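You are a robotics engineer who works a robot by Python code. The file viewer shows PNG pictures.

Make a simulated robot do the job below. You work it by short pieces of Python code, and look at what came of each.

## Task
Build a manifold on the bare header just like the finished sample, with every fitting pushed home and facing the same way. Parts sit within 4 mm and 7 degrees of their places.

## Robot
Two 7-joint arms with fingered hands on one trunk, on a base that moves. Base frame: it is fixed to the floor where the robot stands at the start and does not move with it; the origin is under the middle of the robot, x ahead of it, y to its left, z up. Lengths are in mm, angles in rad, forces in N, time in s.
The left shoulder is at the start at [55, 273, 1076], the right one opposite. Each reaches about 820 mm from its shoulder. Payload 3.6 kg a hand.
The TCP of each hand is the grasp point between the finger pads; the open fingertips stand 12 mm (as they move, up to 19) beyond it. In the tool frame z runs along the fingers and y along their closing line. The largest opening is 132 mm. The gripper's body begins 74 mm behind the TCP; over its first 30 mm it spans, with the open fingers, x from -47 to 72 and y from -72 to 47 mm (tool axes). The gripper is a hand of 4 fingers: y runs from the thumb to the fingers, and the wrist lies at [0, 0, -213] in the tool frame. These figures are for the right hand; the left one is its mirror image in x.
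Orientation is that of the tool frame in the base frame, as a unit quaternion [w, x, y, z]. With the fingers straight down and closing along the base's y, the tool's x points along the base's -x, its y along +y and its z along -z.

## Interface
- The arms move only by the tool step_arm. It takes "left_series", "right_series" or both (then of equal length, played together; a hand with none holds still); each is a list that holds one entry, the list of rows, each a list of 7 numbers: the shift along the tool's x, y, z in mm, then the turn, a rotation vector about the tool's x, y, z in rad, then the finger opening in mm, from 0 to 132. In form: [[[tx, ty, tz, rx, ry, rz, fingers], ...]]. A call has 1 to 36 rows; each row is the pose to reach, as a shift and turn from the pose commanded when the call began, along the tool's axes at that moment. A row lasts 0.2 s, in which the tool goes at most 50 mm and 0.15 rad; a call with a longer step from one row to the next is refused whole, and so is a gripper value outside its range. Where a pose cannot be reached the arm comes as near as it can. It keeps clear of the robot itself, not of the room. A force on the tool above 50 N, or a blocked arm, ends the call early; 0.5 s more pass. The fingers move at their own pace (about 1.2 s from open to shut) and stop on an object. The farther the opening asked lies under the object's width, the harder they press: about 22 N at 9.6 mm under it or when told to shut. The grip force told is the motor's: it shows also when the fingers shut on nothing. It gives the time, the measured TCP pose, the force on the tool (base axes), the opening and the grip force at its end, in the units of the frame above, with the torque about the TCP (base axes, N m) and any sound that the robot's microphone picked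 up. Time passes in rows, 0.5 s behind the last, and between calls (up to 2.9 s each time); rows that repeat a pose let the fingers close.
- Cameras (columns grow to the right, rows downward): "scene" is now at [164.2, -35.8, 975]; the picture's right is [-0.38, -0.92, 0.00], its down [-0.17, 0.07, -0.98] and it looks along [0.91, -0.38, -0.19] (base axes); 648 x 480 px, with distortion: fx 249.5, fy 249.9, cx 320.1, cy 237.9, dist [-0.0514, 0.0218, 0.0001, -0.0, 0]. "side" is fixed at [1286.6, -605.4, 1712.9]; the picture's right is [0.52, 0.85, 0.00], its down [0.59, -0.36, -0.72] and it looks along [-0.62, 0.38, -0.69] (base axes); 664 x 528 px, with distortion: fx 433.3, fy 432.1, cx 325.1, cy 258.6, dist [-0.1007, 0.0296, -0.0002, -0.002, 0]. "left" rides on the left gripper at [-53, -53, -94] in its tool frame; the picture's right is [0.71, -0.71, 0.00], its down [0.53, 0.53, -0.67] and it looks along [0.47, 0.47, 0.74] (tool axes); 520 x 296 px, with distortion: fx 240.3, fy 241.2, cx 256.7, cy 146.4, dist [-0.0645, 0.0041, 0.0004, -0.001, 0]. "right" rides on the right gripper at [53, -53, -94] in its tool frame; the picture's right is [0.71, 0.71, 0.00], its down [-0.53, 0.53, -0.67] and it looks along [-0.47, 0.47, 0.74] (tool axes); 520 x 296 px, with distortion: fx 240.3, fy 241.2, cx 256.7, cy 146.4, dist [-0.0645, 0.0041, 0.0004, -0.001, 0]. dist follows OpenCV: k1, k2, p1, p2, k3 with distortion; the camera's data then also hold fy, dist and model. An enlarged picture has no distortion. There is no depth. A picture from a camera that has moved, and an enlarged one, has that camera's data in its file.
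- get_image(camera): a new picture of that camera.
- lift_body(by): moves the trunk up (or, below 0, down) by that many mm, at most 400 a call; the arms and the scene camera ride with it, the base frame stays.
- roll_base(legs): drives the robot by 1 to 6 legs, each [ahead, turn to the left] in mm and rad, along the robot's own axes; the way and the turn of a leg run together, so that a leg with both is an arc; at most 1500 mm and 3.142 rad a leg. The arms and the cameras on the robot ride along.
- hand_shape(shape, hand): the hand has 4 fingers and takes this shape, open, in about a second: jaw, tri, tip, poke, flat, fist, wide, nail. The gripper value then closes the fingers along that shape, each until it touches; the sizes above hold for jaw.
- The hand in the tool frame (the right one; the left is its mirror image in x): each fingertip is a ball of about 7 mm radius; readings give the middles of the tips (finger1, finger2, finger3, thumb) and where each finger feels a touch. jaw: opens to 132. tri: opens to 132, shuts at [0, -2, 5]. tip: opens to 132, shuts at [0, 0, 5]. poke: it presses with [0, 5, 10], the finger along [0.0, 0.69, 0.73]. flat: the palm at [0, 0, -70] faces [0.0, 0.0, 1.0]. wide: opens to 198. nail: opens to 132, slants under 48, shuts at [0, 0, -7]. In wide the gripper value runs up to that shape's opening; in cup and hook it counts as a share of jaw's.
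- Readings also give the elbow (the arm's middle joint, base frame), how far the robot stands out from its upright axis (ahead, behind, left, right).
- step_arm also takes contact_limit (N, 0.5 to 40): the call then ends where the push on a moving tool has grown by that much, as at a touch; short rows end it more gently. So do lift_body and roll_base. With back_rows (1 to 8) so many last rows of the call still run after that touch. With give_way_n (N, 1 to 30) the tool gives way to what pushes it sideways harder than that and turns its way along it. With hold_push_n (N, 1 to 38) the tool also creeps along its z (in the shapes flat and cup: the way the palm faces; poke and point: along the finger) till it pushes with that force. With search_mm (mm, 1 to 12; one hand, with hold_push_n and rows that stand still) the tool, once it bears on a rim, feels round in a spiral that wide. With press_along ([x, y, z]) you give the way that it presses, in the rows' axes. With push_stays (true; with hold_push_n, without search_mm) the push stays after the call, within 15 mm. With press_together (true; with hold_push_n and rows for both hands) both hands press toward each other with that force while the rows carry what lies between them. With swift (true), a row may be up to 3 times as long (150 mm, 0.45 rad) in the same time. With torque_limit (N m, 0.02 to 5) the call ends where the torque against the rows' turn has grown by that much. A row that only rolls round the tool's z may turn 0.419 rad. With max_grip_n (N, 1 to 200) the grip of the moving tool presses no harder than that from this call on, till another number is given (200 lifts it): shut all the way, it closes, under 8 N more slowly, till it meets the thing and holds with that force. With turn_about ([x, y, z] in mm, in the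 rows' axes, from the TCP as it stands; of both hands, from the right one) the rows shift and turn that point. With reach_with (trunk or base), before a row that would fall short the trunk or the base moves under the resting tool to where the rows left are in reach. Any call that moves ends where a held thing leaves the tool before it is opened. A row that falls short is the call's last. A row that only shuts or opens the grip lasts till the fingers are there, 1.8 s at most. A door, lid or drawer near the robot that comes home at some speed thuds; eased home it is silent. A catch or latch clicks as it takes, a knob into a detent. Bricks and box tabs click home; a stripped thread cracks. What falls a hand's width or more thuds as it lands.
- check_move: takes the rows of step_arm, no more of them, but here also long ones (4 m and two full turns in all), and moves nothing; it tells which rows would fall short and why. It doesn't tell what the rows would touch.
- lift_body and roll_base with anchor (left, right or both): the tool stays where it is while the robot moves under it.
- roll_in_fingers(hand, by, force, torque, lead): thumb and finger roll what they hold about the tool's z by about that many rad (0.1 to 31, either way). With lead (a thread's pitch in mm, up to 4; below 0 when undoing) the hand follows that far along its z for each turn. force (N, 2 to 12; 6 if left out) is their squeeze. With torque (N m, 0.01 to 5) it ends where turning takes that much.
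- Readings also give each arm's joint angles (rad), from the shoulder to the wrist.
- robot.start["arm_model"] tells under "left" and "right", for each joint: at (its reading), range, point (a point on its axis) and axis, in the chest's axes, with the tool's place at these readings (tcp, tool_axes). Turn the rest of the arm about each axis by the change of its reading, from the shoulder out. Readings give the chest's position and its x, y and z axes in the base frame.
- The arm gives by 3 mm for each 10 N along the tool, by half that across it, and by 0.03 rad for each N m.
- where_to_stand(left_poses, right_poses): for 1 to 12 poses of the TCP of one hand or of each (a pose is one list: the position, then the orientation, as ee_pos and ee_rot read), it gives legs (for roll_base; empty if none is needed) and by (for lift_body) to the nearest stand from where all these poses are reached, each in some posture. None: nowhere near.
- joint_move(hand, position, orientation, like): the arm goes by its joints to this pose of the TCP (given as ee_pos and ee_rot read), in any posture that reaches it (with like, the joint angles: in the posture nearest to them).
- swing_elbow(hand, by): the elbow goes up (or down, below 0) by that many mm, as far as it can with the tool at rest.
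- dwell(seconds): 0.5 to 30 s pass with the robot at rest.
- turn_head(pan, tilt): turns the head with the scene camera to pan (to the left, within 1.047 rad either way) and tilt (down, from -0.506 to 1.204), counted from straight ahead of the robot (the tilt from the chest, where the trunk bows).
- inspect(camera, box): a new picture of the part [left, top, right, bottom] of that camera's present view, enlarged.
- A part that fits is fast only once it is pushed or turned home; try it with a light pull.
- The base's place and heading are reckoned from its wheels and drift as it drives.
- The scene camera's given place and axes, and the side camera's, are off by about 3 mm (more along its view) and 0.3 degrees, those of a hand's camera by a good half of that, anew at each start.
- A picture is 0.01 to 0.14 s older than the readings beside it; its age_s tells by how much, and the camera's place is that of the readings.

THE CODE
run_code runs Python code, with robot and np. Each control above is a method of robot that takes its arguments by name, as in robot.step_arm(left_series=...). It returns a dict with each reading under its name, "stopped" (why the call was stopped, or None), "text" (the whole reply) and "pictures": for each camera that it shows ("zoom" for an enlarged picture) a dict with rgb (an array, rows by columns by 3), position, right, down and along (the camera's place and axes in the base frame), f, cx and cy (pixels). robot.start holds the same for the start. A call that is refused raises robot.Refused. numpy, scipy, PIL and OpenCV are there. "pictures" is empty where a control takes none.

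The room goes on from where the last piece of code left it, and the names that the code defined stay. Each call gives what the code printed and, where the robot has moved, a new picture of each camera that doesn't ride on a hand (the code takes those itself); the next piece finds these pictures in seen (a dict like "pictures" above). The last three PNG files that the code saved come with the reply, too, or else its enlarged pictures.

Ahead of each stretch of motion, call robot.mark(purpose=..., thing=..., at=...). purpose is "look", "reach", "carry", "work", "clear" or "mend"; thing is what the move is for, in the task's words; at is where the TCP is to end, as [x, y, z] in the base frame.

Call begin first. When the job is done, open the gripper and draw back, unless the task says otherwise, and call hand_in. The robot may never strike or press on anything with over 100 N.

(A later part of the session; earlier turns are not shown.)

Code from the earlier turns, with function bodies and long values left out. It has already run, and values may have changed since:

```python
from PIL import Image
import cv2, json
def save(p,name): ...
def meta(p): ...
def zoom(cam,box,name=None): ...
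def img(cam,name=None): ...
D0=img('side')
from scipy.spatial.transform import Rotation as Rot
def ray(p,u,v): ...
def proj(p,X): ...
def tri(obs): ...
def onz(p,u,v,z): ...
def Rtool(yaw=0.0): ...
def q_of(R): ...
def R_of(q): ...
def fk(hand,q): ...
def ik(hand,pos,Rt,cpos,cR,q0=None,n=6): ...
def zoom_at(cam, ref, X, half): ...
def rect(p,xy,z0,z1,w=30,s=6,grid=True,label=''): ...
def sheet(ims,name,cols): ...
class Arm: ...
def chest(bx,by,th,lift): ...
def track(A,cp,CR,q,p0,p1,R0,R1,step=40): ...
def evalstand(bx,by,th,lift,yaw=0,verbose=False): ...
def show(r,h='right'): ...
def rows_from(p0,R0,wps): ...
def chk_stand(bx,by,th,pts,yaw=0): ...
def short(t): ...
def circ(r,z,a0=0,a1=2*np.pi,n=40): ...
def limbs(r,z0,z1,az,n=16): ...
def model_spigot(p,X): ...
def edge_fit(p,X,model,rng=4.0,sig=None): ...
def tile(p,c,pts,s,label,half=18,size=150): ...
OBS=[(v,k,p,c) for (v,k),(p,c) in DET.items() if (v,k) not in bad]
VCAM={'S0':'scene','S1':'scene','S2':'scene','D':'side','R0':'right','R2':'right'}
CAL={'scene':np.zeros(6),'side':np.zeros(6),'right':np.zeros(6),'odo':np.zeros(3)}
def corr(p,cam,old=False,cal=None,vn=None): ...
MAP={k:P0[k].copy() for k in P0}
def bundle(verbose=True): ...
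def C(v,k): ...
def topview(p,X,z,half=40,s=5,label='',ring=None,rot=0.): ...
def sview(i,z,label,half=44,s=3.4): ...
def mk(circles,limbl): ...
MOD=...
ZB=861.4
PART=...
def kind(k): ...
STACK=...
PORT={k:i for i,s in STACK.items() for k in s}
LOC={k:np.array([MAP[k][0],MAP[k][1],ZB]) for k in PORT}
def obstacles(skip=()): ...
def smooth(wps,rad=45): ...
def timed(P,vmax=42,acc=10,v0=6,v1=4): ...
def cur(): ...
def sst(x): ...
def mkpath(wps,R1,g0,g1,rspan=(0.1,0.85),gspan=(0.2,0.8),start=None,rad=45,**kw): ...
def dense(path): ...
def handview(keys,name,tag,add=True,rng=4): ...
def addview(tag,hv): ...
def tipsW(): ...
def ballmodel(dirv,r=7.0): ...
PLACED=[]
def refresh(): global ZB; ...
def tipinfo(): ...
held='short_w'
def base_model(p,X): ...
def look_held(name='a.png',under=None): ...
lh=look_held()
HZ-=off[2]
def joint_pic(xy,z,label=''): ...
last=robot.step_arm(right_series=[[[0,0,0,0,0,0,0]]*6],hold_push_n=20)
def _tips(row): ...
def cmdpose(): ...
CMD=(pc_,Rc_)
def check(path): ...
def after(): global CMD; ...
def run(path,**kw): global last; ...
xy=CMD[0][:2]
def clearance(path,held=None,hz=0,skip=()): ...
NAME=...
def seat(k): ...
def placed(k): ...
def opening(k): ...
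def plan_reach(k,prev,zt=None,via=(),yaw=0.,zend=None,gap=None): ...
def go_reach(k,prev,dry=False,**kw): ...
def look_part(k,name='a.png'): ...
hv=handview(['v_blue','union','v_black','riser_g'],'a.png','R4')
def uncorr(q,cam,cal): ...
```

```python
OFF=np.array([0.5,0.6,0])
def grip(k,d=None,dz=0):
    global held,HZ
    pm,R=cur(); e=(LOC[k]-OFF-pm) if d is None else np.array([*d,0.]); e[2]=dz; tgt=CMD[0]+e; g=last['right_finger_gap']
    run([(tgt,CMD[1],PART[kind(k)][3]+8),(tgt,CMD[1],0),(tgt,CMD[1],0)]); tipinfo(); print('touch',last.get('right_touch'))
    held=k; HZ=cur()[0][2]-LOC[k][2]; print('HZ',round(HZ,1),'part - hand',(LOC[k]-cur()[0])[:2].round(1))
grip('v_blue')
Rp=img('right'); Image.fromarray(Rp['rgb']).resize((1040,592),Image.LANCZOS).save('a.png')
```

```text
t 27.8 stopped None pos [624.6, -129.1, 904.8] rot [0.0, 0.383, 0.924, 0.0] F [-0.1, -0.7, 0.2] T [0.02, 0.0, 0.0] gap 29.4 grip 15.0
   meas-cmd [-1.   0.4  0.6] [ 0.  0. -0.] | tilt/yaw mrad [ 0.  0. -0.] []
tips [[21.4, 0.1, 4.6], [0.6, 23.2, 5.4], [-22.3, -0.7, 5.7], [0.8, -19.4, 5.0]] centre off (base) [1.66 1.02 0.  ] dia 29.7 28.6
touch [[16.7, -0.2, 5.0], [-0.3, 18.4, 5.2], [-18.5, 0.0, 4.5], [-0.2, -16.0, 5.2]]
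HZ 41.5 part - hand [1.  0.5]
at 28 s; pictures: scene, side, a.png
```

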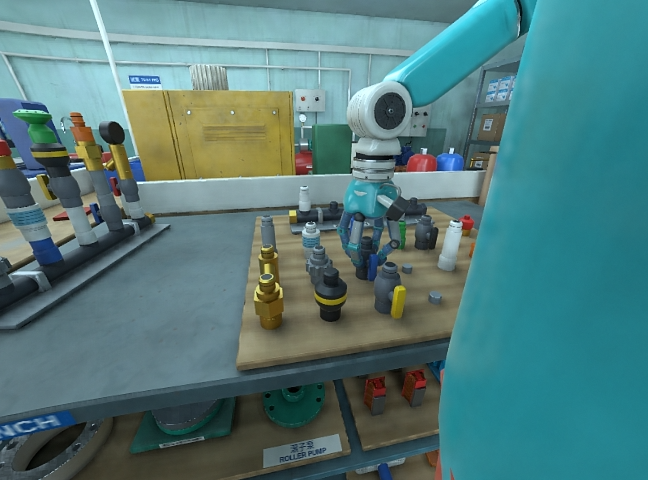

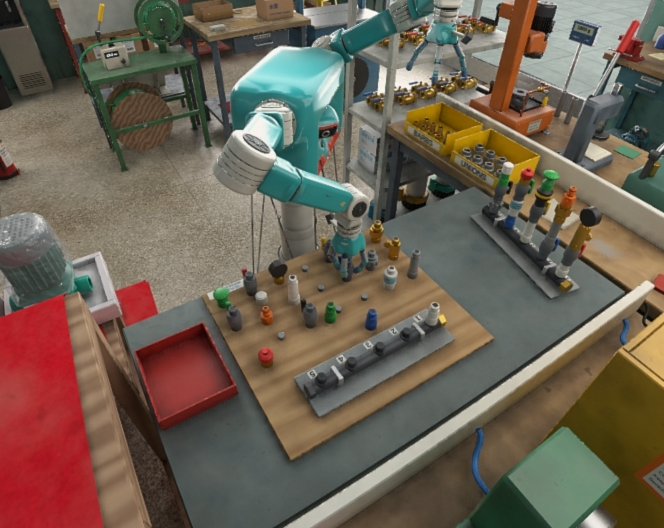

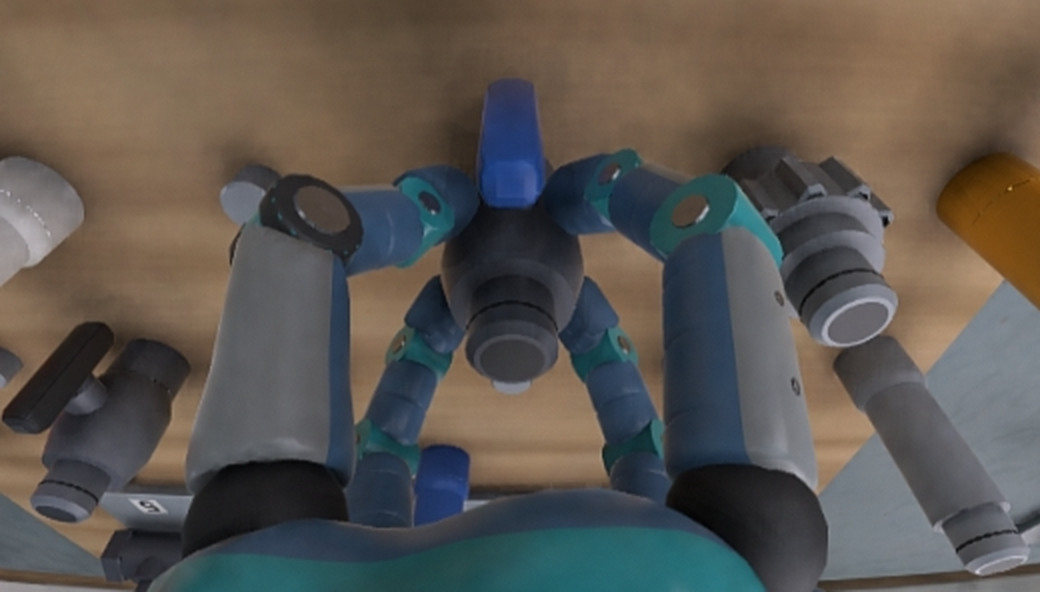

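```python
def go_carry(z1=None,via=(),zt=None,yaw=0.,dry=False,hover=7,off=None):
    k=held; pm,_=cur(); p0=CMD[0].copy(); s=seat(k); o=(LOC[k]-pm) if off is None else np.array([*off,0.]); o[2]=0
    end=s-o+[0,0,16+HZ+hover]; zt=zt or end[2]+22; z1=z1 or ZB+HZ+80
    path=mkpath([[p0[0],p0[1],z1],*via,[end[0],end[1],zt],end],Rtool(yaw),0,0,start=CMD,rad=36,vmax=42,acc=9,v0=4,rspan=(0.25,0.8))
    cl=clearance(dense(path)[:-3],k,HZ); ck=check(path+[(end-[0,0,35],Rtool(yaw),0)]); print(len(path),'clear',cl,ck)
    if dry or cl[0]<4 or 'every row' not in ck: print('NOT RUN'); return False
    robot.mark(purpose='carry',thing=NAME[k],at=[float(v) for v in end-[0,0,16+hover]])
    run(path); print('aim',end.round(1)); tipinfo(); return True
def look_held(name='a.png',cams=('right','scene','side')):
    p0,R=cur(); H=PART[kind(held)][0]; refs={'side':D0}
    for c_ in cams:
        if c_!='side': refs[c_]=img(c_)
    ims=[]; res={}; s=seat(held)
    Xb=p0+R@np.array([0,0,HZ])+OFF; Xt=p0+R@np.array([0,0,HZ-H])+OFF
    for nm,X,mod in (('base',Xb,base_model),('top',Xt,MOD.get(held,model_spigot))):
        if nm=='top' and held in('gauge','rose'): continue
        o=[]
        for cam in cams:
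            p=corr(zoom_at(cam,corr(refs[cam],cam),X,{'right':50,'scene':40,'side':44}[cam]),cam); c,pts,sc,s_=edge_fit(p,X,mod,rng=3.5)
            o.append((p,*c)); ims.append(tile(p,c,pts,s_,f'{cam} {nm}',half=36,size=260)); res[nm,cam]=(p,c)
            print('  ',nm,cam,'shift',((c-proj(p,X)[0])/s_).round(1),end=';')
        Y,e=tri(o); print('\n',nm,'- hand',(Y-X+OFF).round(1),e,' - seat xy',(Y-s)[:2].round(1)); res[nm]=Y
    if 'right' in cams: ims.insert(3,Image.fromarray(refs['right']['rgb'][18:278,126:386]))
    sheet(ims,name,4); return res
if go_carry(): lh=look_held()
```

```text
12 clear (15.3, 'h2', 10, 18) every row is in reach
t 30.7 stopped None pos [879.0, -133.4, 971.1] rot [-0.001, 0.382, 0.924, -0.001] F [0.8, -0.2, -0.4] T [0.01, -0.03, -0.01] gap 29.6 grip 16.6
   meas-cmd [-0.4 -0.2 -0.1] [-1.  3.  1.] | tilt/yaw mrad [-1.  3.  1.] []
aim [ 879.4 -133.   971.8]
tips [[21.4, 0.1, 4.6], [0.6, 23.2, 5.4], [-22.3, -0.7, 5.7], [0.8, -19.4, 5.0]] centre off (base) [ 1.66  1.03 -0.01] dia 29.7 28.6
   base right shift [2.4 3.3];   base scene shift [-1.3 -1.3];   base side shift [ 1.7 -0.4];
 base - hand [2.3 2.  1.4] [1.3, 0.7, 0.7]  - seat xy [0.8 1.1]
   top right shift [0.  1.3];   top scene shift [-1.2 -1.7];   top side shift [ 2.8 -3.7];
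 top - hand [-0.1  2.2  2.5] [1.5, 0.8, 1.9]  - seat xy [-1.5  1.4]
at 31 s; pictures: scene, side, a.png
```

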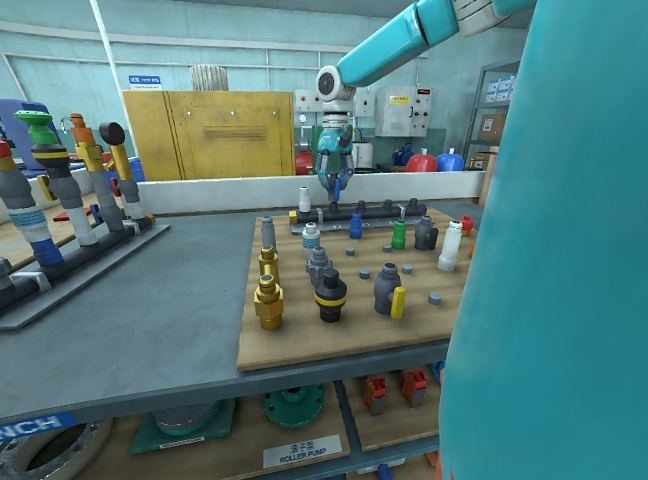

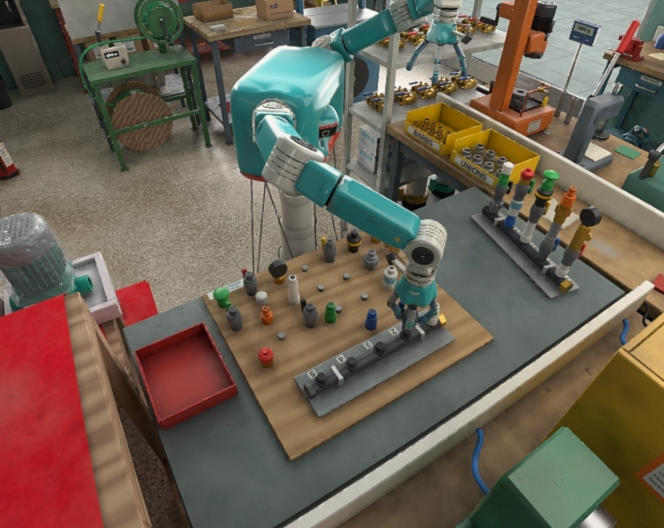

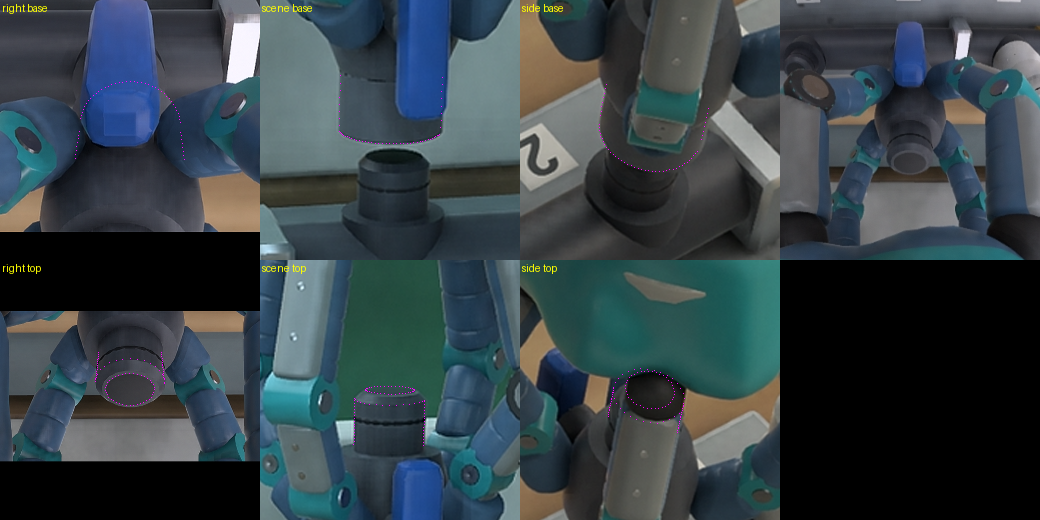

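```python
def insert(d,force=20,dyaw=0.):
    k=held; s=seat(k); pm,_=cur(); e=pm-CMD[0]; xy=CMD[0][:2]+np.array(d); zh=s[2]+HZ-1.0; z0=CMD[0][2]
    R=Rot.from_euler('z',dyaw).as_matrix()@CMD[1]
    zs=[z0-1.5,zh+18.5]+list(np.linspace(zh+15,zh-2,5))
    run([(np.array([*xy,z]),R,0) for z in zs],contact_limit=6)
    left=cur()[0][2]-(s[2]+HZ); print('above home by',round(left,1))
    if left>5: print('NOT PUSHED'); return False
    return push(force)
def push(force=20,n=6):
    global last
    robot.mark(purpose='work',thing=NAME[held],at=[float(v) for v in cur()[0]])
    last=robot.step_arm(right_series=[[[0,0,0,0,0,0,0]]*n],hold_push_n=force); show(last); after(); tipinfo()
    s=seat(held); print('hand over seat',(cur()[0]-s).round(1),'HZ',round(HZ,1)); ok='snap' in last['text']
    sheet([joint_pic(s,s[2],held),Image.fromarray(img('right')['rgb'])],'a.png',2)
    if ok: placed(held)
    return ok
print(insert([-0.6,-0.9]))
```

```text
t 32.6 stopped stopped in row 7 (right hand): the force on the tool changed by as much as was asked; the commanded pose now lies on the row's line, as far along as the tool got pos [879.1, -134.9, 952.8] rot [-0.002, 0.383, 0.924, -0.001] F [-1.1, -0.4, -2.5] T [-0.01, -0.01, 0.01] gap 29.8 grip 22.1
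   meas-cmd [ 0.5 -1.4 -2.1] [-0.  4. -0.] | tilt/yaw mrad [-0.  4. -0.] ["stopped in row 7 (right hand): the force on the tool changed by as much as was asked; the commanded pose now lies on the row's line, as far along as the tool got"]
above home by 4.0
t 34.3 stopped None pos [878.2, -134.7, 946.3] rot [0.0, 0.384, 0.923, 0.001] F [0.0, -1.6, 14.5] T [-0.08, 0.01, 0.03] gap 29.9 grip 21.8
   meas-cmd [-0.2 -1.   8.3] [ 2. -1. -3.] | tilt/yaw mrad [ 2. -1. -3.] ['heard: snap']
tips [[20.8, 0.2, 4.1], [-0.4, 22.2, 4.0], [-21.0, 0.2, 3.8], [0.8, -19.4, 5.0]] centre off (base) [1.06 0.92 0.  ] dia 27.8 27.6
hand over seat [-2.2 -2.1 39. ] HZ 41.5
True
at 34 s; pictures: scene, side, a.png
```

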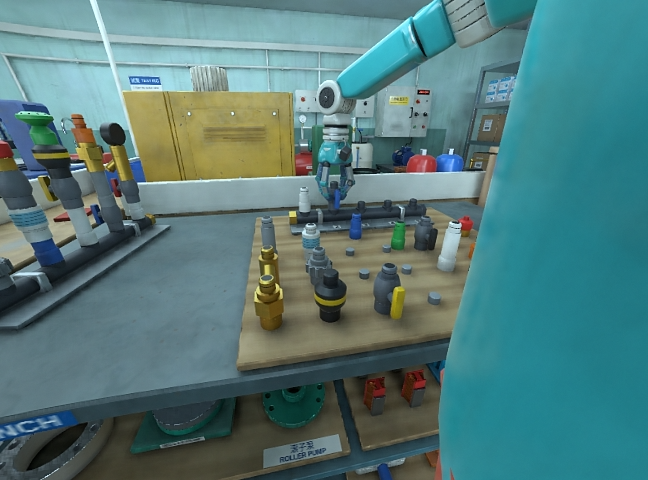

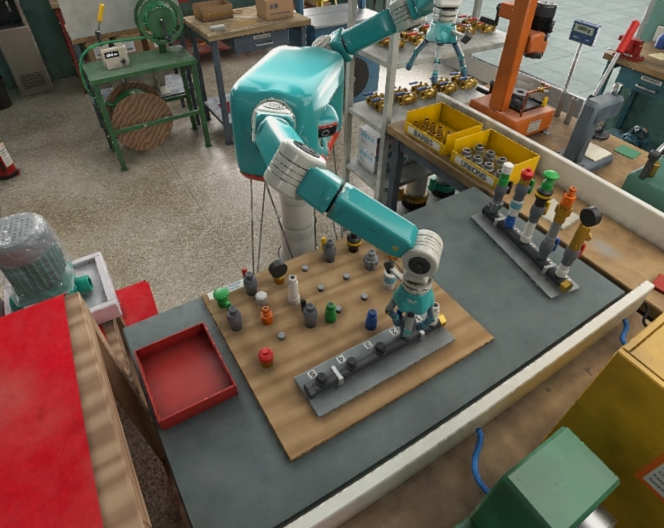

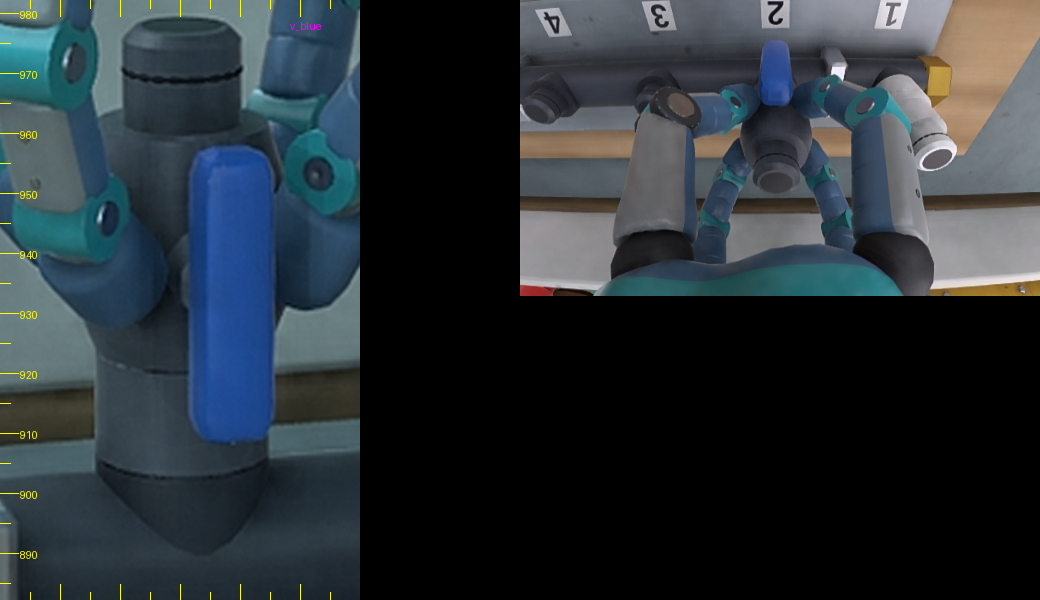

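```python
def insert(d,force=20,dyaw=0.):
    k=held; s=seat(k); xy=CMD[0][:2]+np.array(d); zh=s[2]+HZ-1.0; z0=CMD[0][2]
    R=Rot.from_euler('z',dyaw).as_matrix()@CMD[1]
    zs=[z0-2,zh+18.5]+list(np.linspace(zh+15,zh+3,4))
    run([(np.array([*xy,z]),R,0) for z in zs],contact_limit=8)
    left=cur()[0][2]-(s[2]+HZ); print('above home by',round(left,1))
    if left>7: print('NOT PUSHED'); return False
    return push(force,7)
def spig_seen(k):
    X=LOC[k]+[0,0,PART[kind(k)][0]]; Rp=img('right'); p=zoom_at('right',corr(Rp,'right'),X,60); q=corr(p,'right')
    c,pts,sc,s=edge_fit(q,X,MOD.get(k,model_spigot),rng=4); d=onz(q,*c,X[2])-X; print(k,'seen-map',d.round(2),'| hand - part',(cur()[0]-X)[:2].round(2))
    S=Image.new('RGB',(816,296)); S.paste(Image.fromarray(Rp['rgb']),(0,0)); S.paste(tile(p,c,pts,s,k,size=296),(520,0)); S.save('b.png'); return d
def look_held(name='a.png'):
    p0,R=cur(); H=PART[kind(held)][0]; refs={'side':D0,'right':img('right'),'scene':img('scene')}; s=seat(held); ims=[]
    Xb=p0+R@np.array([0,0,HZ])+OFF; Xs=s+[0,0,16]; o=[]; out={}
    for cam in ('scene','side'):
        p=corr(zoom_at(cam,corr(refs[cam],cam),Xb,{'scene':40,'side':44}[cam]),cam); c,pts,sc,s_=edge_fit(p,Xb,base_model,rng=4)
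        def low(p,X):
            d=np.array(p['position'])-X; az=np.arctan2(d[1],d[0]); parts=[limbs(9.7,-15,-4,az,12),circ(9.7,-16,az-1.4,az+1.4,20),circ(9.7,-7,az-1.4,az+1.4,10)]
            return np.vstack([a for a,b in parts]),np.vstack([b for a,b in parts])
        c2,pts2,_,_=edge_fit(p,Xs,low,rng=2.0); sh=c2-proj(p,Xs)[0]; print('  ',cam,'spigot shift',(sh/s_).round(1),end=';')
        if cam=='scene': c=c-[sh[0],0]
        o.append((p,*c)); ims.append(tile(p,c,np.vstack([pts,pts2]),s_,cam,half=40,size=296))
    Y,e=tri(o); out['base']=Y; print('\n base - hand',(Y-Xb+OFF).round(1),e,' base - seat',(Y-s)[:2].round(1))
    if held not in ('gauge','rose'):
        Xt=Xb+[0,0,H+np.clip(Y[2]-Xb[2],-2,2)]; p=corr(zoom_at('right',corr(refs['right'],'right'),Xt,60),'right'); c,pts,sc,s_=edge_fit(p,Xt,MOD.get(held,model_spigot),rng=4)
        T=onz(p,*c,Xt[2]); out['top']=T; print(' top - hand',(T-p0)[:2].round(1),' top - seat',(T-s)[:2].round(1)); ims.append(tile(p,c,pts,s_,'top',half=25,size=296))
    ims.append(Image.fromarray(refs['right']['rgb'][:,108:404]))
    sheet(ims,name,4); out['d']=(s-Y)[:2]; return out
def fetch(k,prev,rk={},ck={}):
    if not go_reach(k,prev,**rk): return None
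    d=spig_seen(k) if k not in('gauge','rose') else np.zeros(3)
    if np.hypot(d[0],d[1])>3: print('OFF: not gripped'); return None
    grip(k)
    if last['right_grip_force']<8 or len(last.get('right_touch',[]))<4: print('GRIP?'); return None
    if go_carry(**ck): return look_held()
lh=fetch('riser_w','v_blue',rk=dict(zt=1015),ck=dict(z1=1000))
```

```text
16 clear (5.7, 'v_blue', 0, 4) every row is in reach
t 39.5 stopped None pos [627.0, -287.7, 910.3] rot [-0.001, 0.382, 0.924, -0.001] F [0.1, -0.5, 0.0] T [0.0, 0.0, 0.02] gap 42.5 grip 0.0
   meas-cmd [ 1.  -0.3  0.1] [-1.  3.  1.] | tilt/yaw mrad [-1.  3.  1.] []
aim [ 625.8 -288.   910.3]
riser_w seen-map [-1.2   0.17  0.  ] | hand - part [1.19 0.31]
t 41.2 stopped None pos [625.0, -287.7, 910.8] rot [-0.001, 0.382, 0.924, -0.001] F [-0.6, -0.5, -1.2] T [-0.02, 0.0, -0.03] gap 19.8 grip 22.4
   meas-cmd [0.6 0.8 0.8] [-1.  3.  1.] | tilt/yaw mrad [-1.  3.  1.] []
tips [[14.9, 0.0, 4.8], [-0.6, 16.8, 4.1], [-16.9, 0.3, 3.7], [0.4, -14.4, 5.6]] centre off (base) [ 1.56  0.14 -0.  ] dia 17.8 17.2
touch [[11.1, 0.3, 4.8], [-0.5, 13.9, 4.7], [-13.8, 0.4, 3.8], [0.5, -10.8, 4.7]]
HZ 47.5 part - hand [ 0.8 -0.3]
13 clear (14.9, 'h3', 11, 18) every row is in reach
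t 44.8 stopped None pos [880.2, -206.7, 977.7] rot [-0.001, 0.382, 0.924, -0.001] F [0.0, 0.6, 0.2] T [-0.01, 0.0, -0.03] gap 20.0 grip 22.1
   meas-cmd [ 0.9  0.6 -0.3] [-1.  3.  1.] | tilt/yaw mrad [-1.  3.  1.] []
aim [ 879.7 -207.1  977.8]
tips [[14.9, -0.2, 4.4], [-0.6, 16.8, 4.1], [-16.9, 0.3, 3.7], [-0.5, -13.6, 3.7]] centre off (base) [ 1.84  0.43 -0.01] dia 17.8 16.4
   scene spigot shift [ 0.5 -0.1];   side spigot shift [0.1 0.6];
 base - hand [2.5 1.4 1.9] [0.2, 0.2]  base - seat [2.  2.1]
 top - hand [1.2 1.1]  top - seat [0.8 1.9]
at 45 s; pictures: scene, side, b.png, a.png
```

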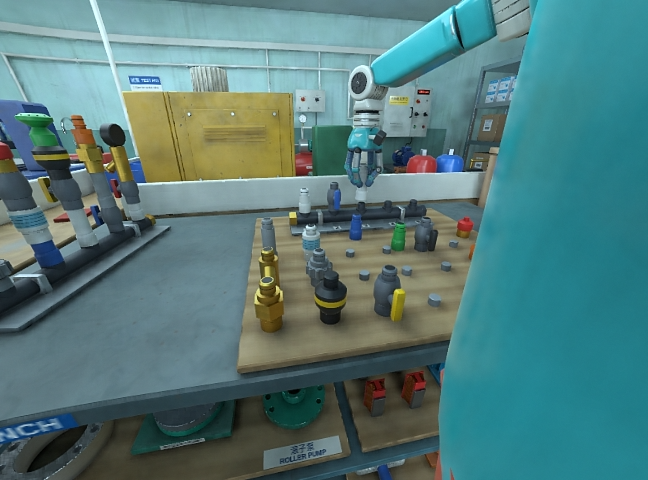

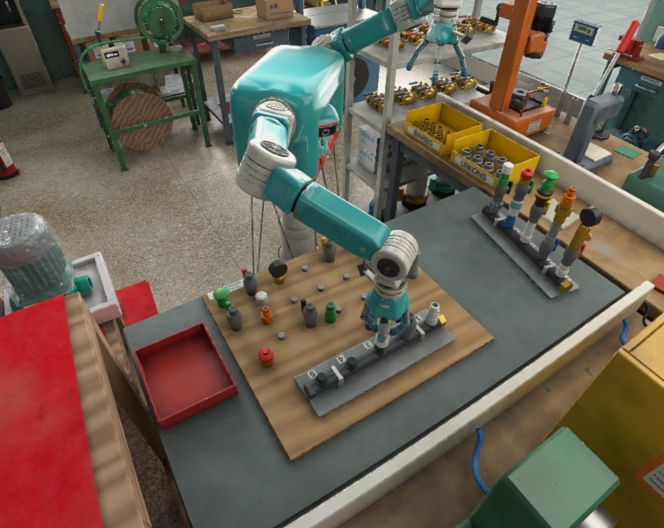

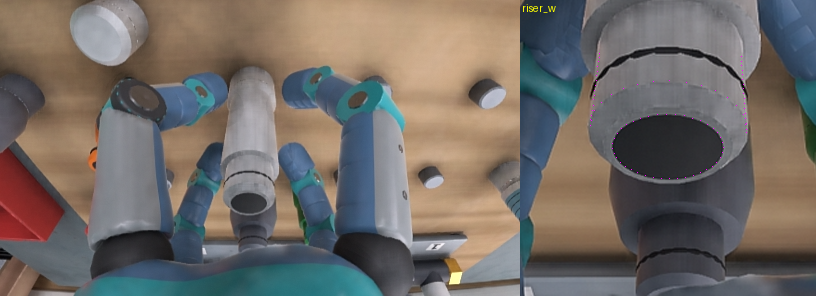

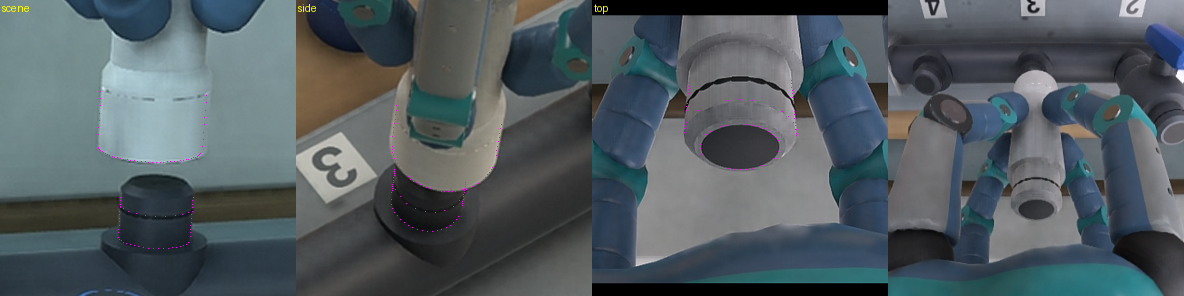

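```python
ok=insert([-1.6,-1.9])
if ok:
    import shutil; shutil.copy('a.png','c.png')
    lh=fetch('short_b','riser_w',rk=dict(zt=1000),ck=dict(z1=975))
```

```text
t 46.5 stopped None pos [877.5, -208.6, 957.9] rot [-0.001, 0.382, 0.924, -0.001] F [1.0, 1.0, -0.2] T [0.0, -0.05, 0.02] gap 20.0 grip 22.0
   meas-cmd [-0.3  0.7  0.9] [-1.  3.  1.] | tilt/yaw mrad [-1.  3.  1.] []
above home by 3.1
t 48.0 stopped None pos [878.7, -208.1, 952.6] rot [0.002, 0.383, 0.924, 0.003] F [0.6, -1.3, 18.4] T [0.0, -0.05, 0.0] gap 21.0 grip 22.3
   meas-cmd [ 1.   1.2 10.7] [ 4. -6. -0.] | tilt/yaw mrad [ 4. -6. -0.] ['heard: snap']
tips [[13.6, -0.5, 4.1], [-0.6, 16.8, 4.1], [-16.9, 0.3, 3.7], [-0.5, -13.6, 3.7]] centre off (base) [ 2.3  -0.04  0.01] dia 16.5 16.4
hand over seat [-1.8 -0.7 45.3] HZ 47.5
12 clear (3.0, 'v_blue.h', 7, 6) every row is in reach
t 51.6 stopped None pos [792.1, -165.5, 898.9] rot [-0.002, 0.383, 0.924, -0.001] F [0.4, -0.4, -0.3] T [-0.04, -0.01, 0.05] gap 41.6 grip 0.1
   meas-cmd [-1.2  0.1  0.9] [-0.  4. -0.] | tilt/yaw mrad [-0.  4. -0.] []
aim [ 792.9 -165.7  898.3]
short_b seen-map [-0.29 -0.54  0.  ] | hand - part [-0.8  0.2]
t 53.1 stopped None pos [792.2, -165.7, 899.3] rot [-0.001, 0.383, 0.924, -0.001] F [0.0, 0.0, -0.4] T [0.0, 0.0, -0.04] gap 24.0 grip 21.8
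   meas-cmd [-1.3  0.8  0.9] [-1.  3. -0.] | tilt/yaw mrad [-1.  3. -0.] []
tips [[17.1, 0.2, 5.1], [-0.1, 14.4, 4.4], [-15.3, -0.7, 5.5], [0.1, -16.5, 4.5]] centre off (base) [-1.38 -0.11  0.  ] dia 18.4 16.9
touch [[12.6, 0.6, 5.1], [-0.4, 10.9, 3.8], [-11.2, 0.3, 5.0], [0.0, -12.8, 4.2]]
HZ 36.0 part - hand [ 0.7 -0. ]
10 clear (0.4, 'riser_w', 5, 5) every row is in reach
NOT RUN
at 53 s; pictures: scene, side, a.png, c.png, b.png
```

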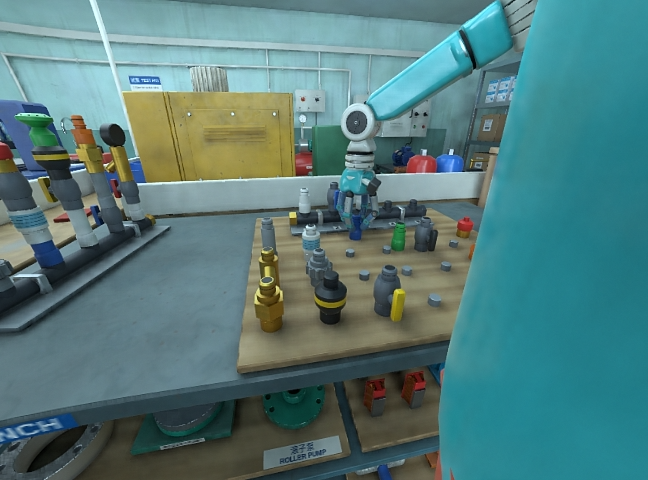

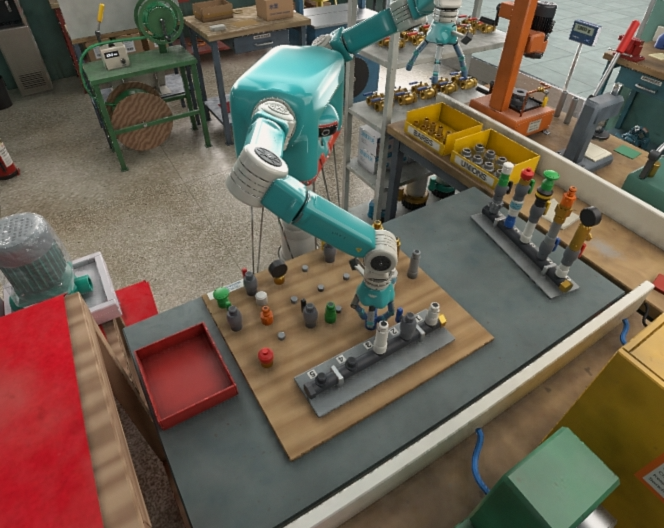

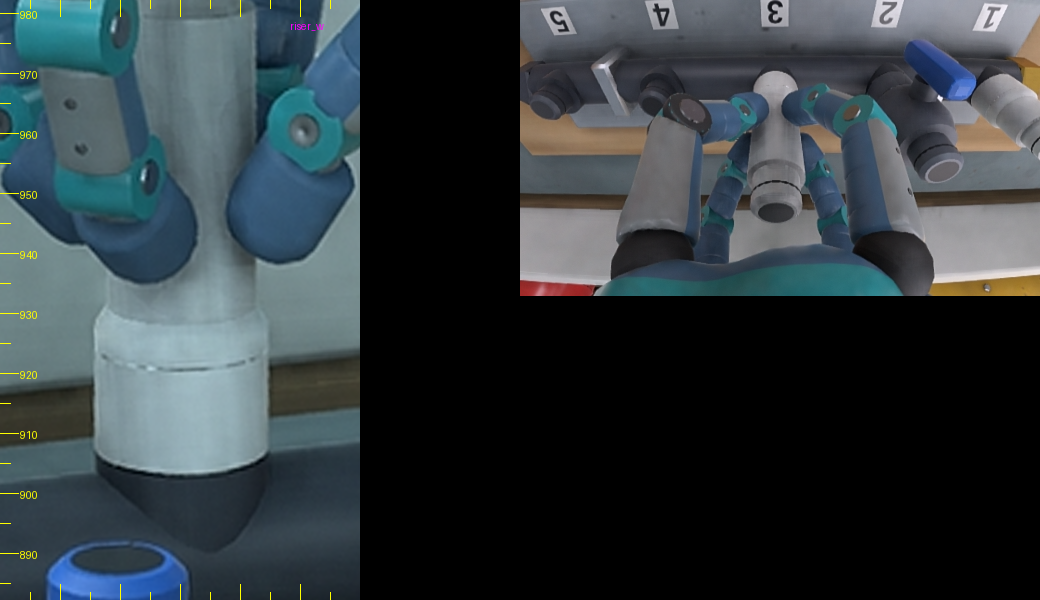

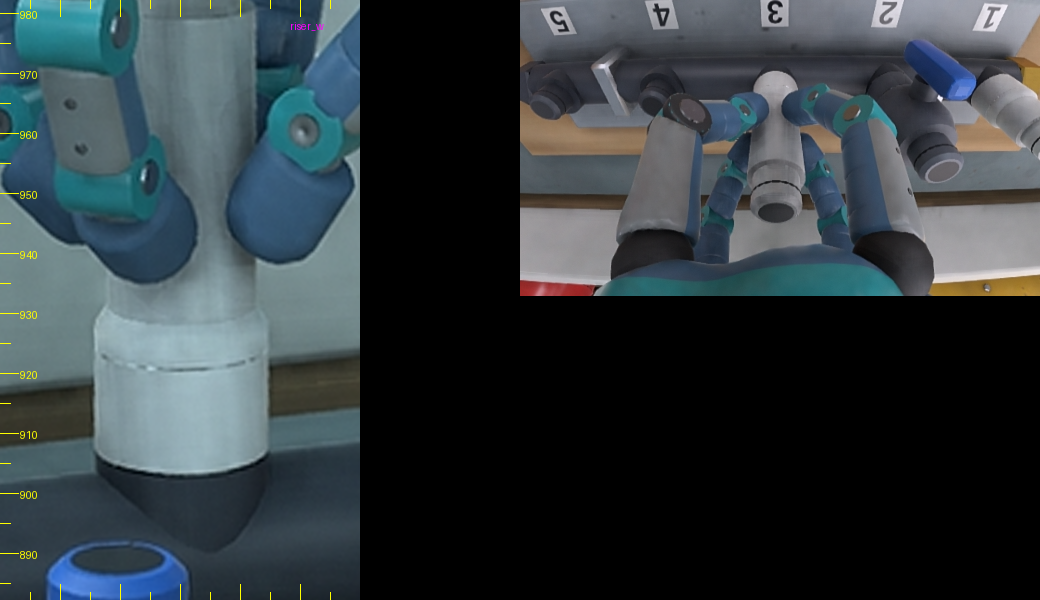

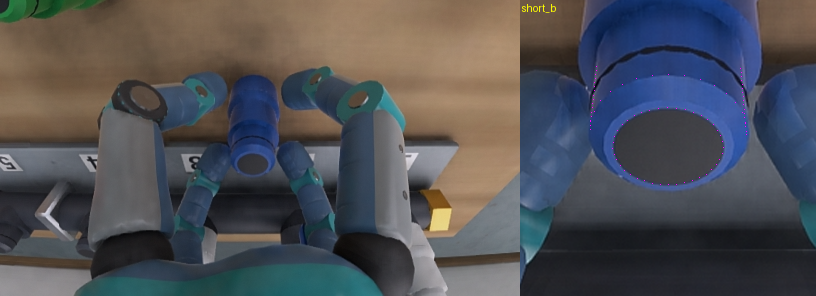

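```python
if go_carry(z1=965,via=[[808,-268,990]]): lh=look_held()
```

```text
10 clear (8.1, 'v_blue.h', 0, 6) every row is in reach
t 55.5 stopped None pos [880.3, -281.6, 966.3] rot [-0.002, 0.383, 0.924, -0.001] F [-0.9, -0.6, 0.4] T [0.0, -0.01, 0.02] gap 24.5 grip 22.6
   meas-cmd [0.4 1.  0.3] [-0.  4. -0.] | tilt/yaw mrad [-0.  4. -0.] []
aim [ 880.1 -282.4  966.4]
tips [[15.8, -0.4, 4.8], [0.0, 14.8, 2.9], [-14.2, 0.1, 4.3], [0.0, -16.1, 3.0]] centre off (base) [-1.03  0.11  0.  ] dia 16.0 16.9
   scene spigot shift [0.4 0.8];   side spigot shift [-0.4  0.5];
 base - hand [-1.2  0.   0.9] [0.0, 0.0]  base - seat [-1.8  0.8]
 top - hand [-3.3  0.9]  top - seat [-3.8  1.7]
at 56 s; pictures: scene, side, a.png
```

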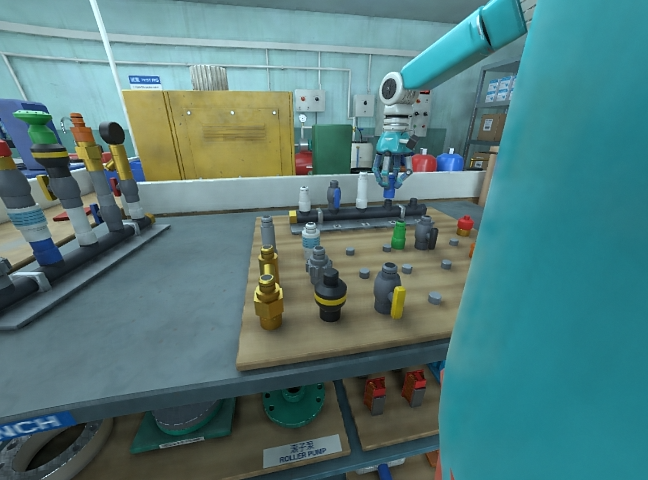

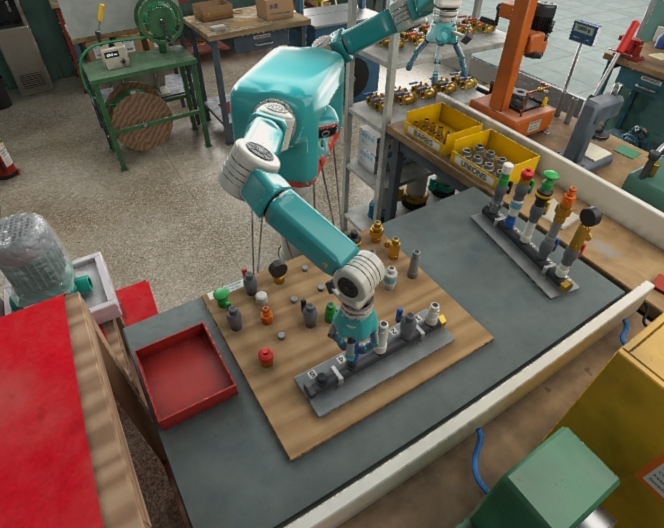

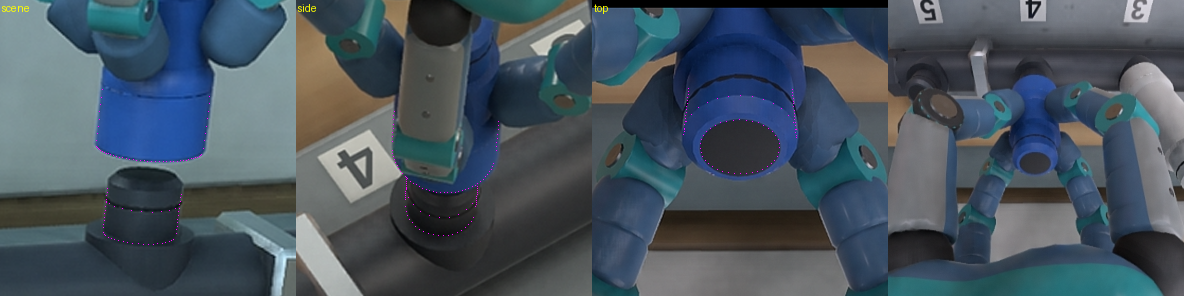

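```python
ok=insert([2.0,-0.9])
Sp=img('scene'); ims=[]
for k in ('union','filter','ystr','hex'):
    p=corr(zoom_at('scene',corr(Sp,'scene'),LOC[k]+[0,0,35],40),'scene'); ims.append(rect(p,LOC[k],850,950,label=k))
sheet(ims,'b.png',4)
```

```text
t 57.2 stopped None pos [880.5, -283.0, 944.8] rot [-0.001, 0.383, 0.924, -0.001] F [0.9, -0.3, -0.4] T [0.03, 0.03, -0.02] gap 24.6 grip 22.0
   meas-cmd [-1.4  0.5 -0.8] [-1.  2. -0.] | tilt/yaw mrad [-1.  3. -0.] []
above home by 1.4
t 58.8 stopped None pos [882.1, -283.3, 940.9] rot [0.001, 0.384, 0.923, 0.002] F [-1.8, -1.7, 18.5] T [-0.03, 0.04, 0.01] gap 25.5 grip 21.5
   meas-cmd [ 0.1  0.2 11. ] [ 3. -3. -3.] | tilt/yaw mrad [ 3. -3. -3.] ['heard: snap']
tips [[16.1, -0.6, 3.4], [0.0, 14.8, 2.9], [-14.2, 0.1, 4.3], [0.0, -16.1, 3.0]] centre off (base) [-1.13  0.22 -0.  ] dia 16.3 16.9
hand over seat [ 1.3 -0.9 33.5] HZ 36.0
at 59 s; pictures: scene, side, a.png, b.png
```

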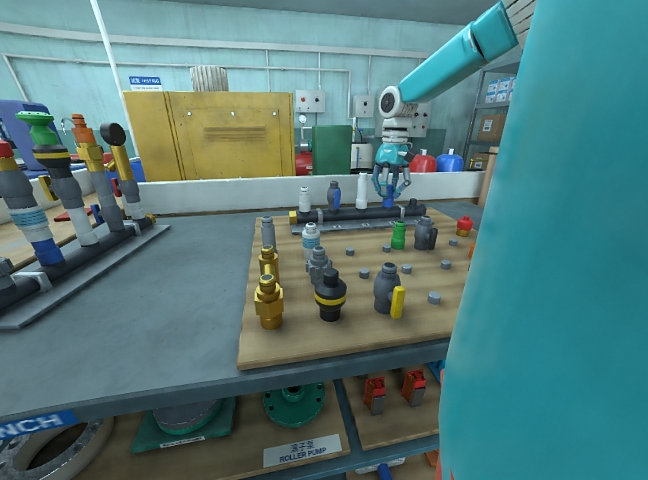

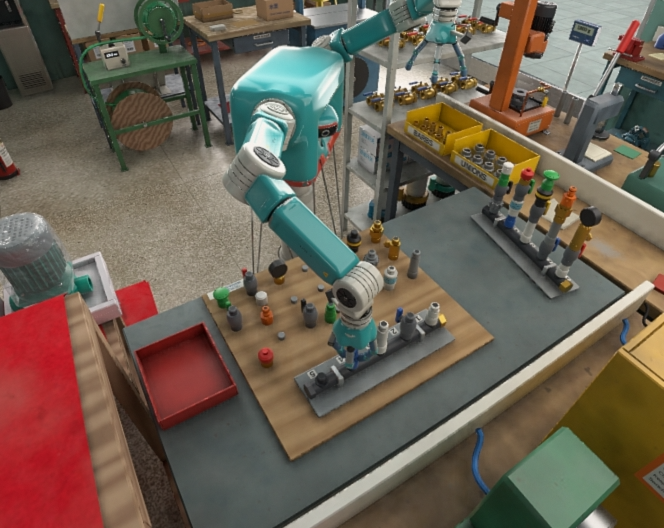

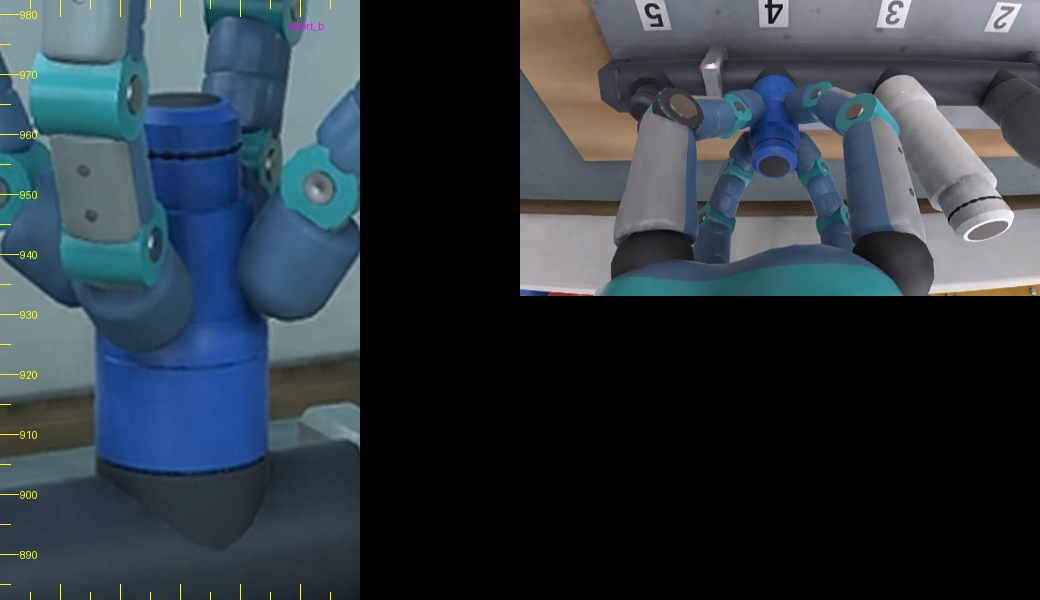

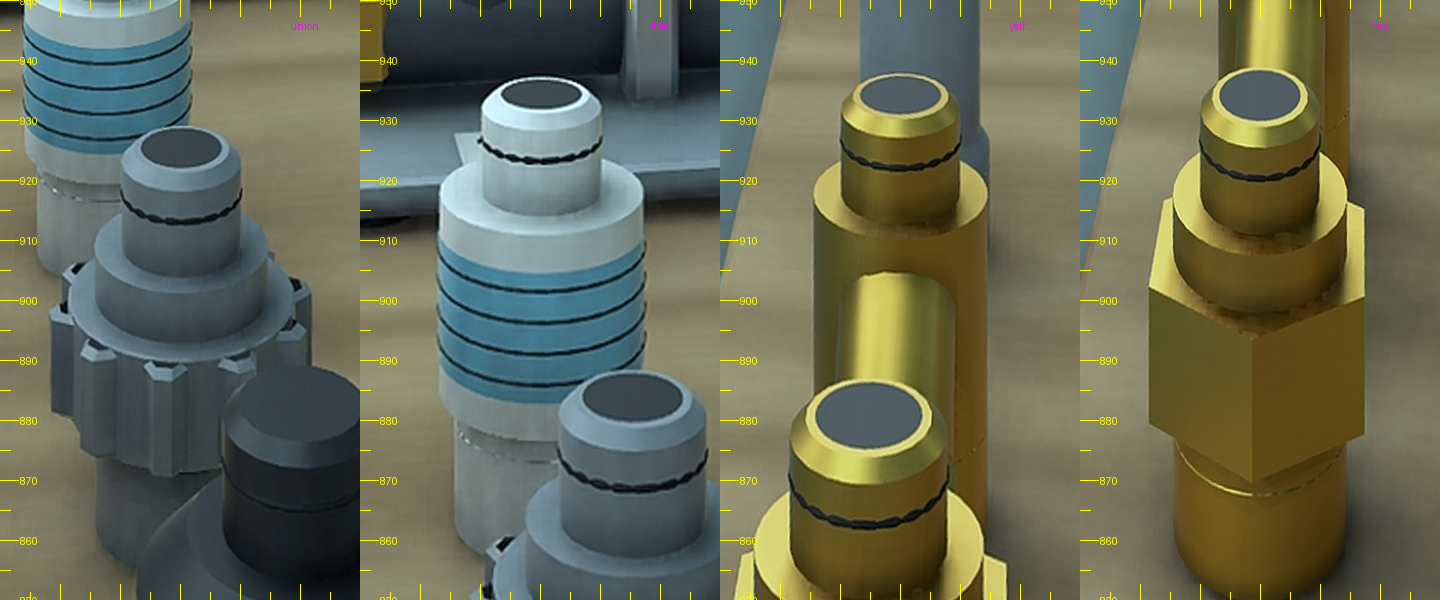

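```python
PART['union']=(62,46,22,19.4,54)
lh=fetch('union','short_b',rk=dict(via=[[790,-245,1010]],zt=990),ck=dict(z1=1005,via=[[790,-300,1020]]))
```

```text
16 clear (1.0, 'union', 13, 0) every row is in reach
NOT RUN
at 59 s; pictures: scene, side
```

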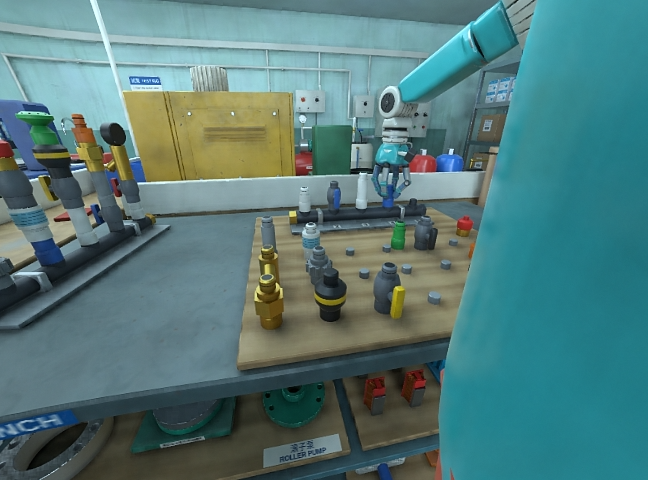

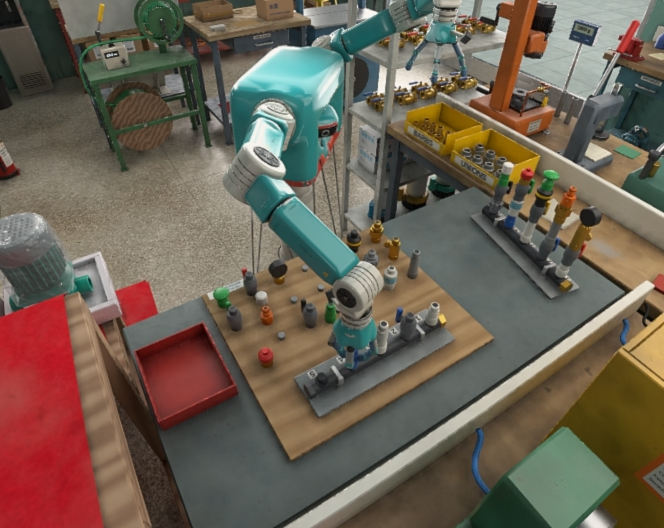

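```python
WIDE={'union':37,'hex':46,'reg':50,'orange':28,'vent':40}
def obstacles(skip=()):
    ob=[]
    for k,p in LOC.items():
        if k in skip: continue
        H,pitch,R_,_,_=PART[kind(k)]
        ob.append((k,p[0],p[1],R_,p[2]+WIDE.get(k,pitch or H))); ob.append((k,p[0],p[1],9.7,p[2]+H))
        if pitch: ob.append((k,p[0],p[1],14 if kind(k) not in('short','riser') else 12,p[2]+pitch))
        if kind(k)=='valve': ob.append((k+'.h',p[0]-32.5,p[1],7,p[2]+57))
        if k=='ystr': ob.append((k+'.b',p[0]-26,p[1],12,p[2]+52))
    for i in range(1,6):
        h=MAP[f'h{i}']; ob.append((f'h{i}',h[0],h[1],9.7,h[2]))
    for y in np.arange(-400,-14,12): ob.append(('pipe',880.5,y,16,905))
    return ob
lh=fetch('union','short_b',rk=dict(via=[[790,-245,1010]],zt=990,gap=40),ck=dict(z1=1005,via=[[790,-300,1020]]))
```

```text
16 clear (4.9, 'short_b', 1, 0) every row is in reach
t 63.3 stopped None pos [625.8, -48.1, 922.9] rot [-0.001, 0.382, 0.924, 0.0] F [-0.5, -0.9, 0.0] T [0.0, 0.02, 0.04] gap 41.0 grip 0.0
   meas-cmd [0.5 0.4 0.4] [1. 2. 1.] | tilt/yaw mrad [1. 2. 1.] []
aim [625.4 -48.7 922.3]
union seen-map [-0.84  1.3   0.  ] | hand - part [0.36 0.63]
t 65.1 stopped None pos [624.8, -49.0, 923.6] rot [-0.001, 0.382, 0.924, 0.0] F [0.4, 0.2, 0.9] T [-0.02, 0.03, 0.02] gap 14.7 grip 15.3
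   meas-cmd [0.5 0.7 0.9] [1. 2. 1.] | tilt/yaw mrad [1. 2. 1.] []
tips [[12.5, -0.5, 4.9], [0.2, 15.1, 4.9], [-14.9, 0.4, 5.0], [0.4, -11.4, 4.9]] centre off (base) [ 2.16  0.46 -0.  ] dia 13.4 12.5
touch [[8.9, 1.5, 5.6], [-0.8, 12.1, 4.7], [-10.7, 1.8, 5.5], [-0.9, -7.7, 5.3]]
HZ 60.3 part - hand [0.6 0.3]
16 clear (15.1, 'h5', 14, 18) every row is in reach
t 68.8 stopped None pos [879.8, -358.6, 991.2] rot [0.0, 0.382, 0.924, -0.001] F [-0.3, 0.1, -0.8] T [0.02, 0.01, 0.0] gap 13.9 grip 16.6
   meas-cmd [-0.5 -1.2  0.1] [-2.  1.  1.] | tilt/yaw mrad [-2.  1.  1.] []
aim [ 880.2 -357.6  990.8]
tips [[12.1, 0.1, 5.5], [0.2, 15.1, 4.9], [-15.6, -0.7, 6.1], [-0.3, -10.8, 4.1]] centre off (base) [ 2.76  0.29 -0.  ] dia 13.7 11.9
   scene spigot shift [0.3 0.9];   side spigot shift [-0.2  0.6];
 base - hand [2.9 2.6 0.1] [0.1, 0.1]  base - seat [1.8 1.2]
 top - hand [3.9 3. ]  top - seat [2.9 1.7]
at 69 s; pictures: scene, side, b.png, a.png
```

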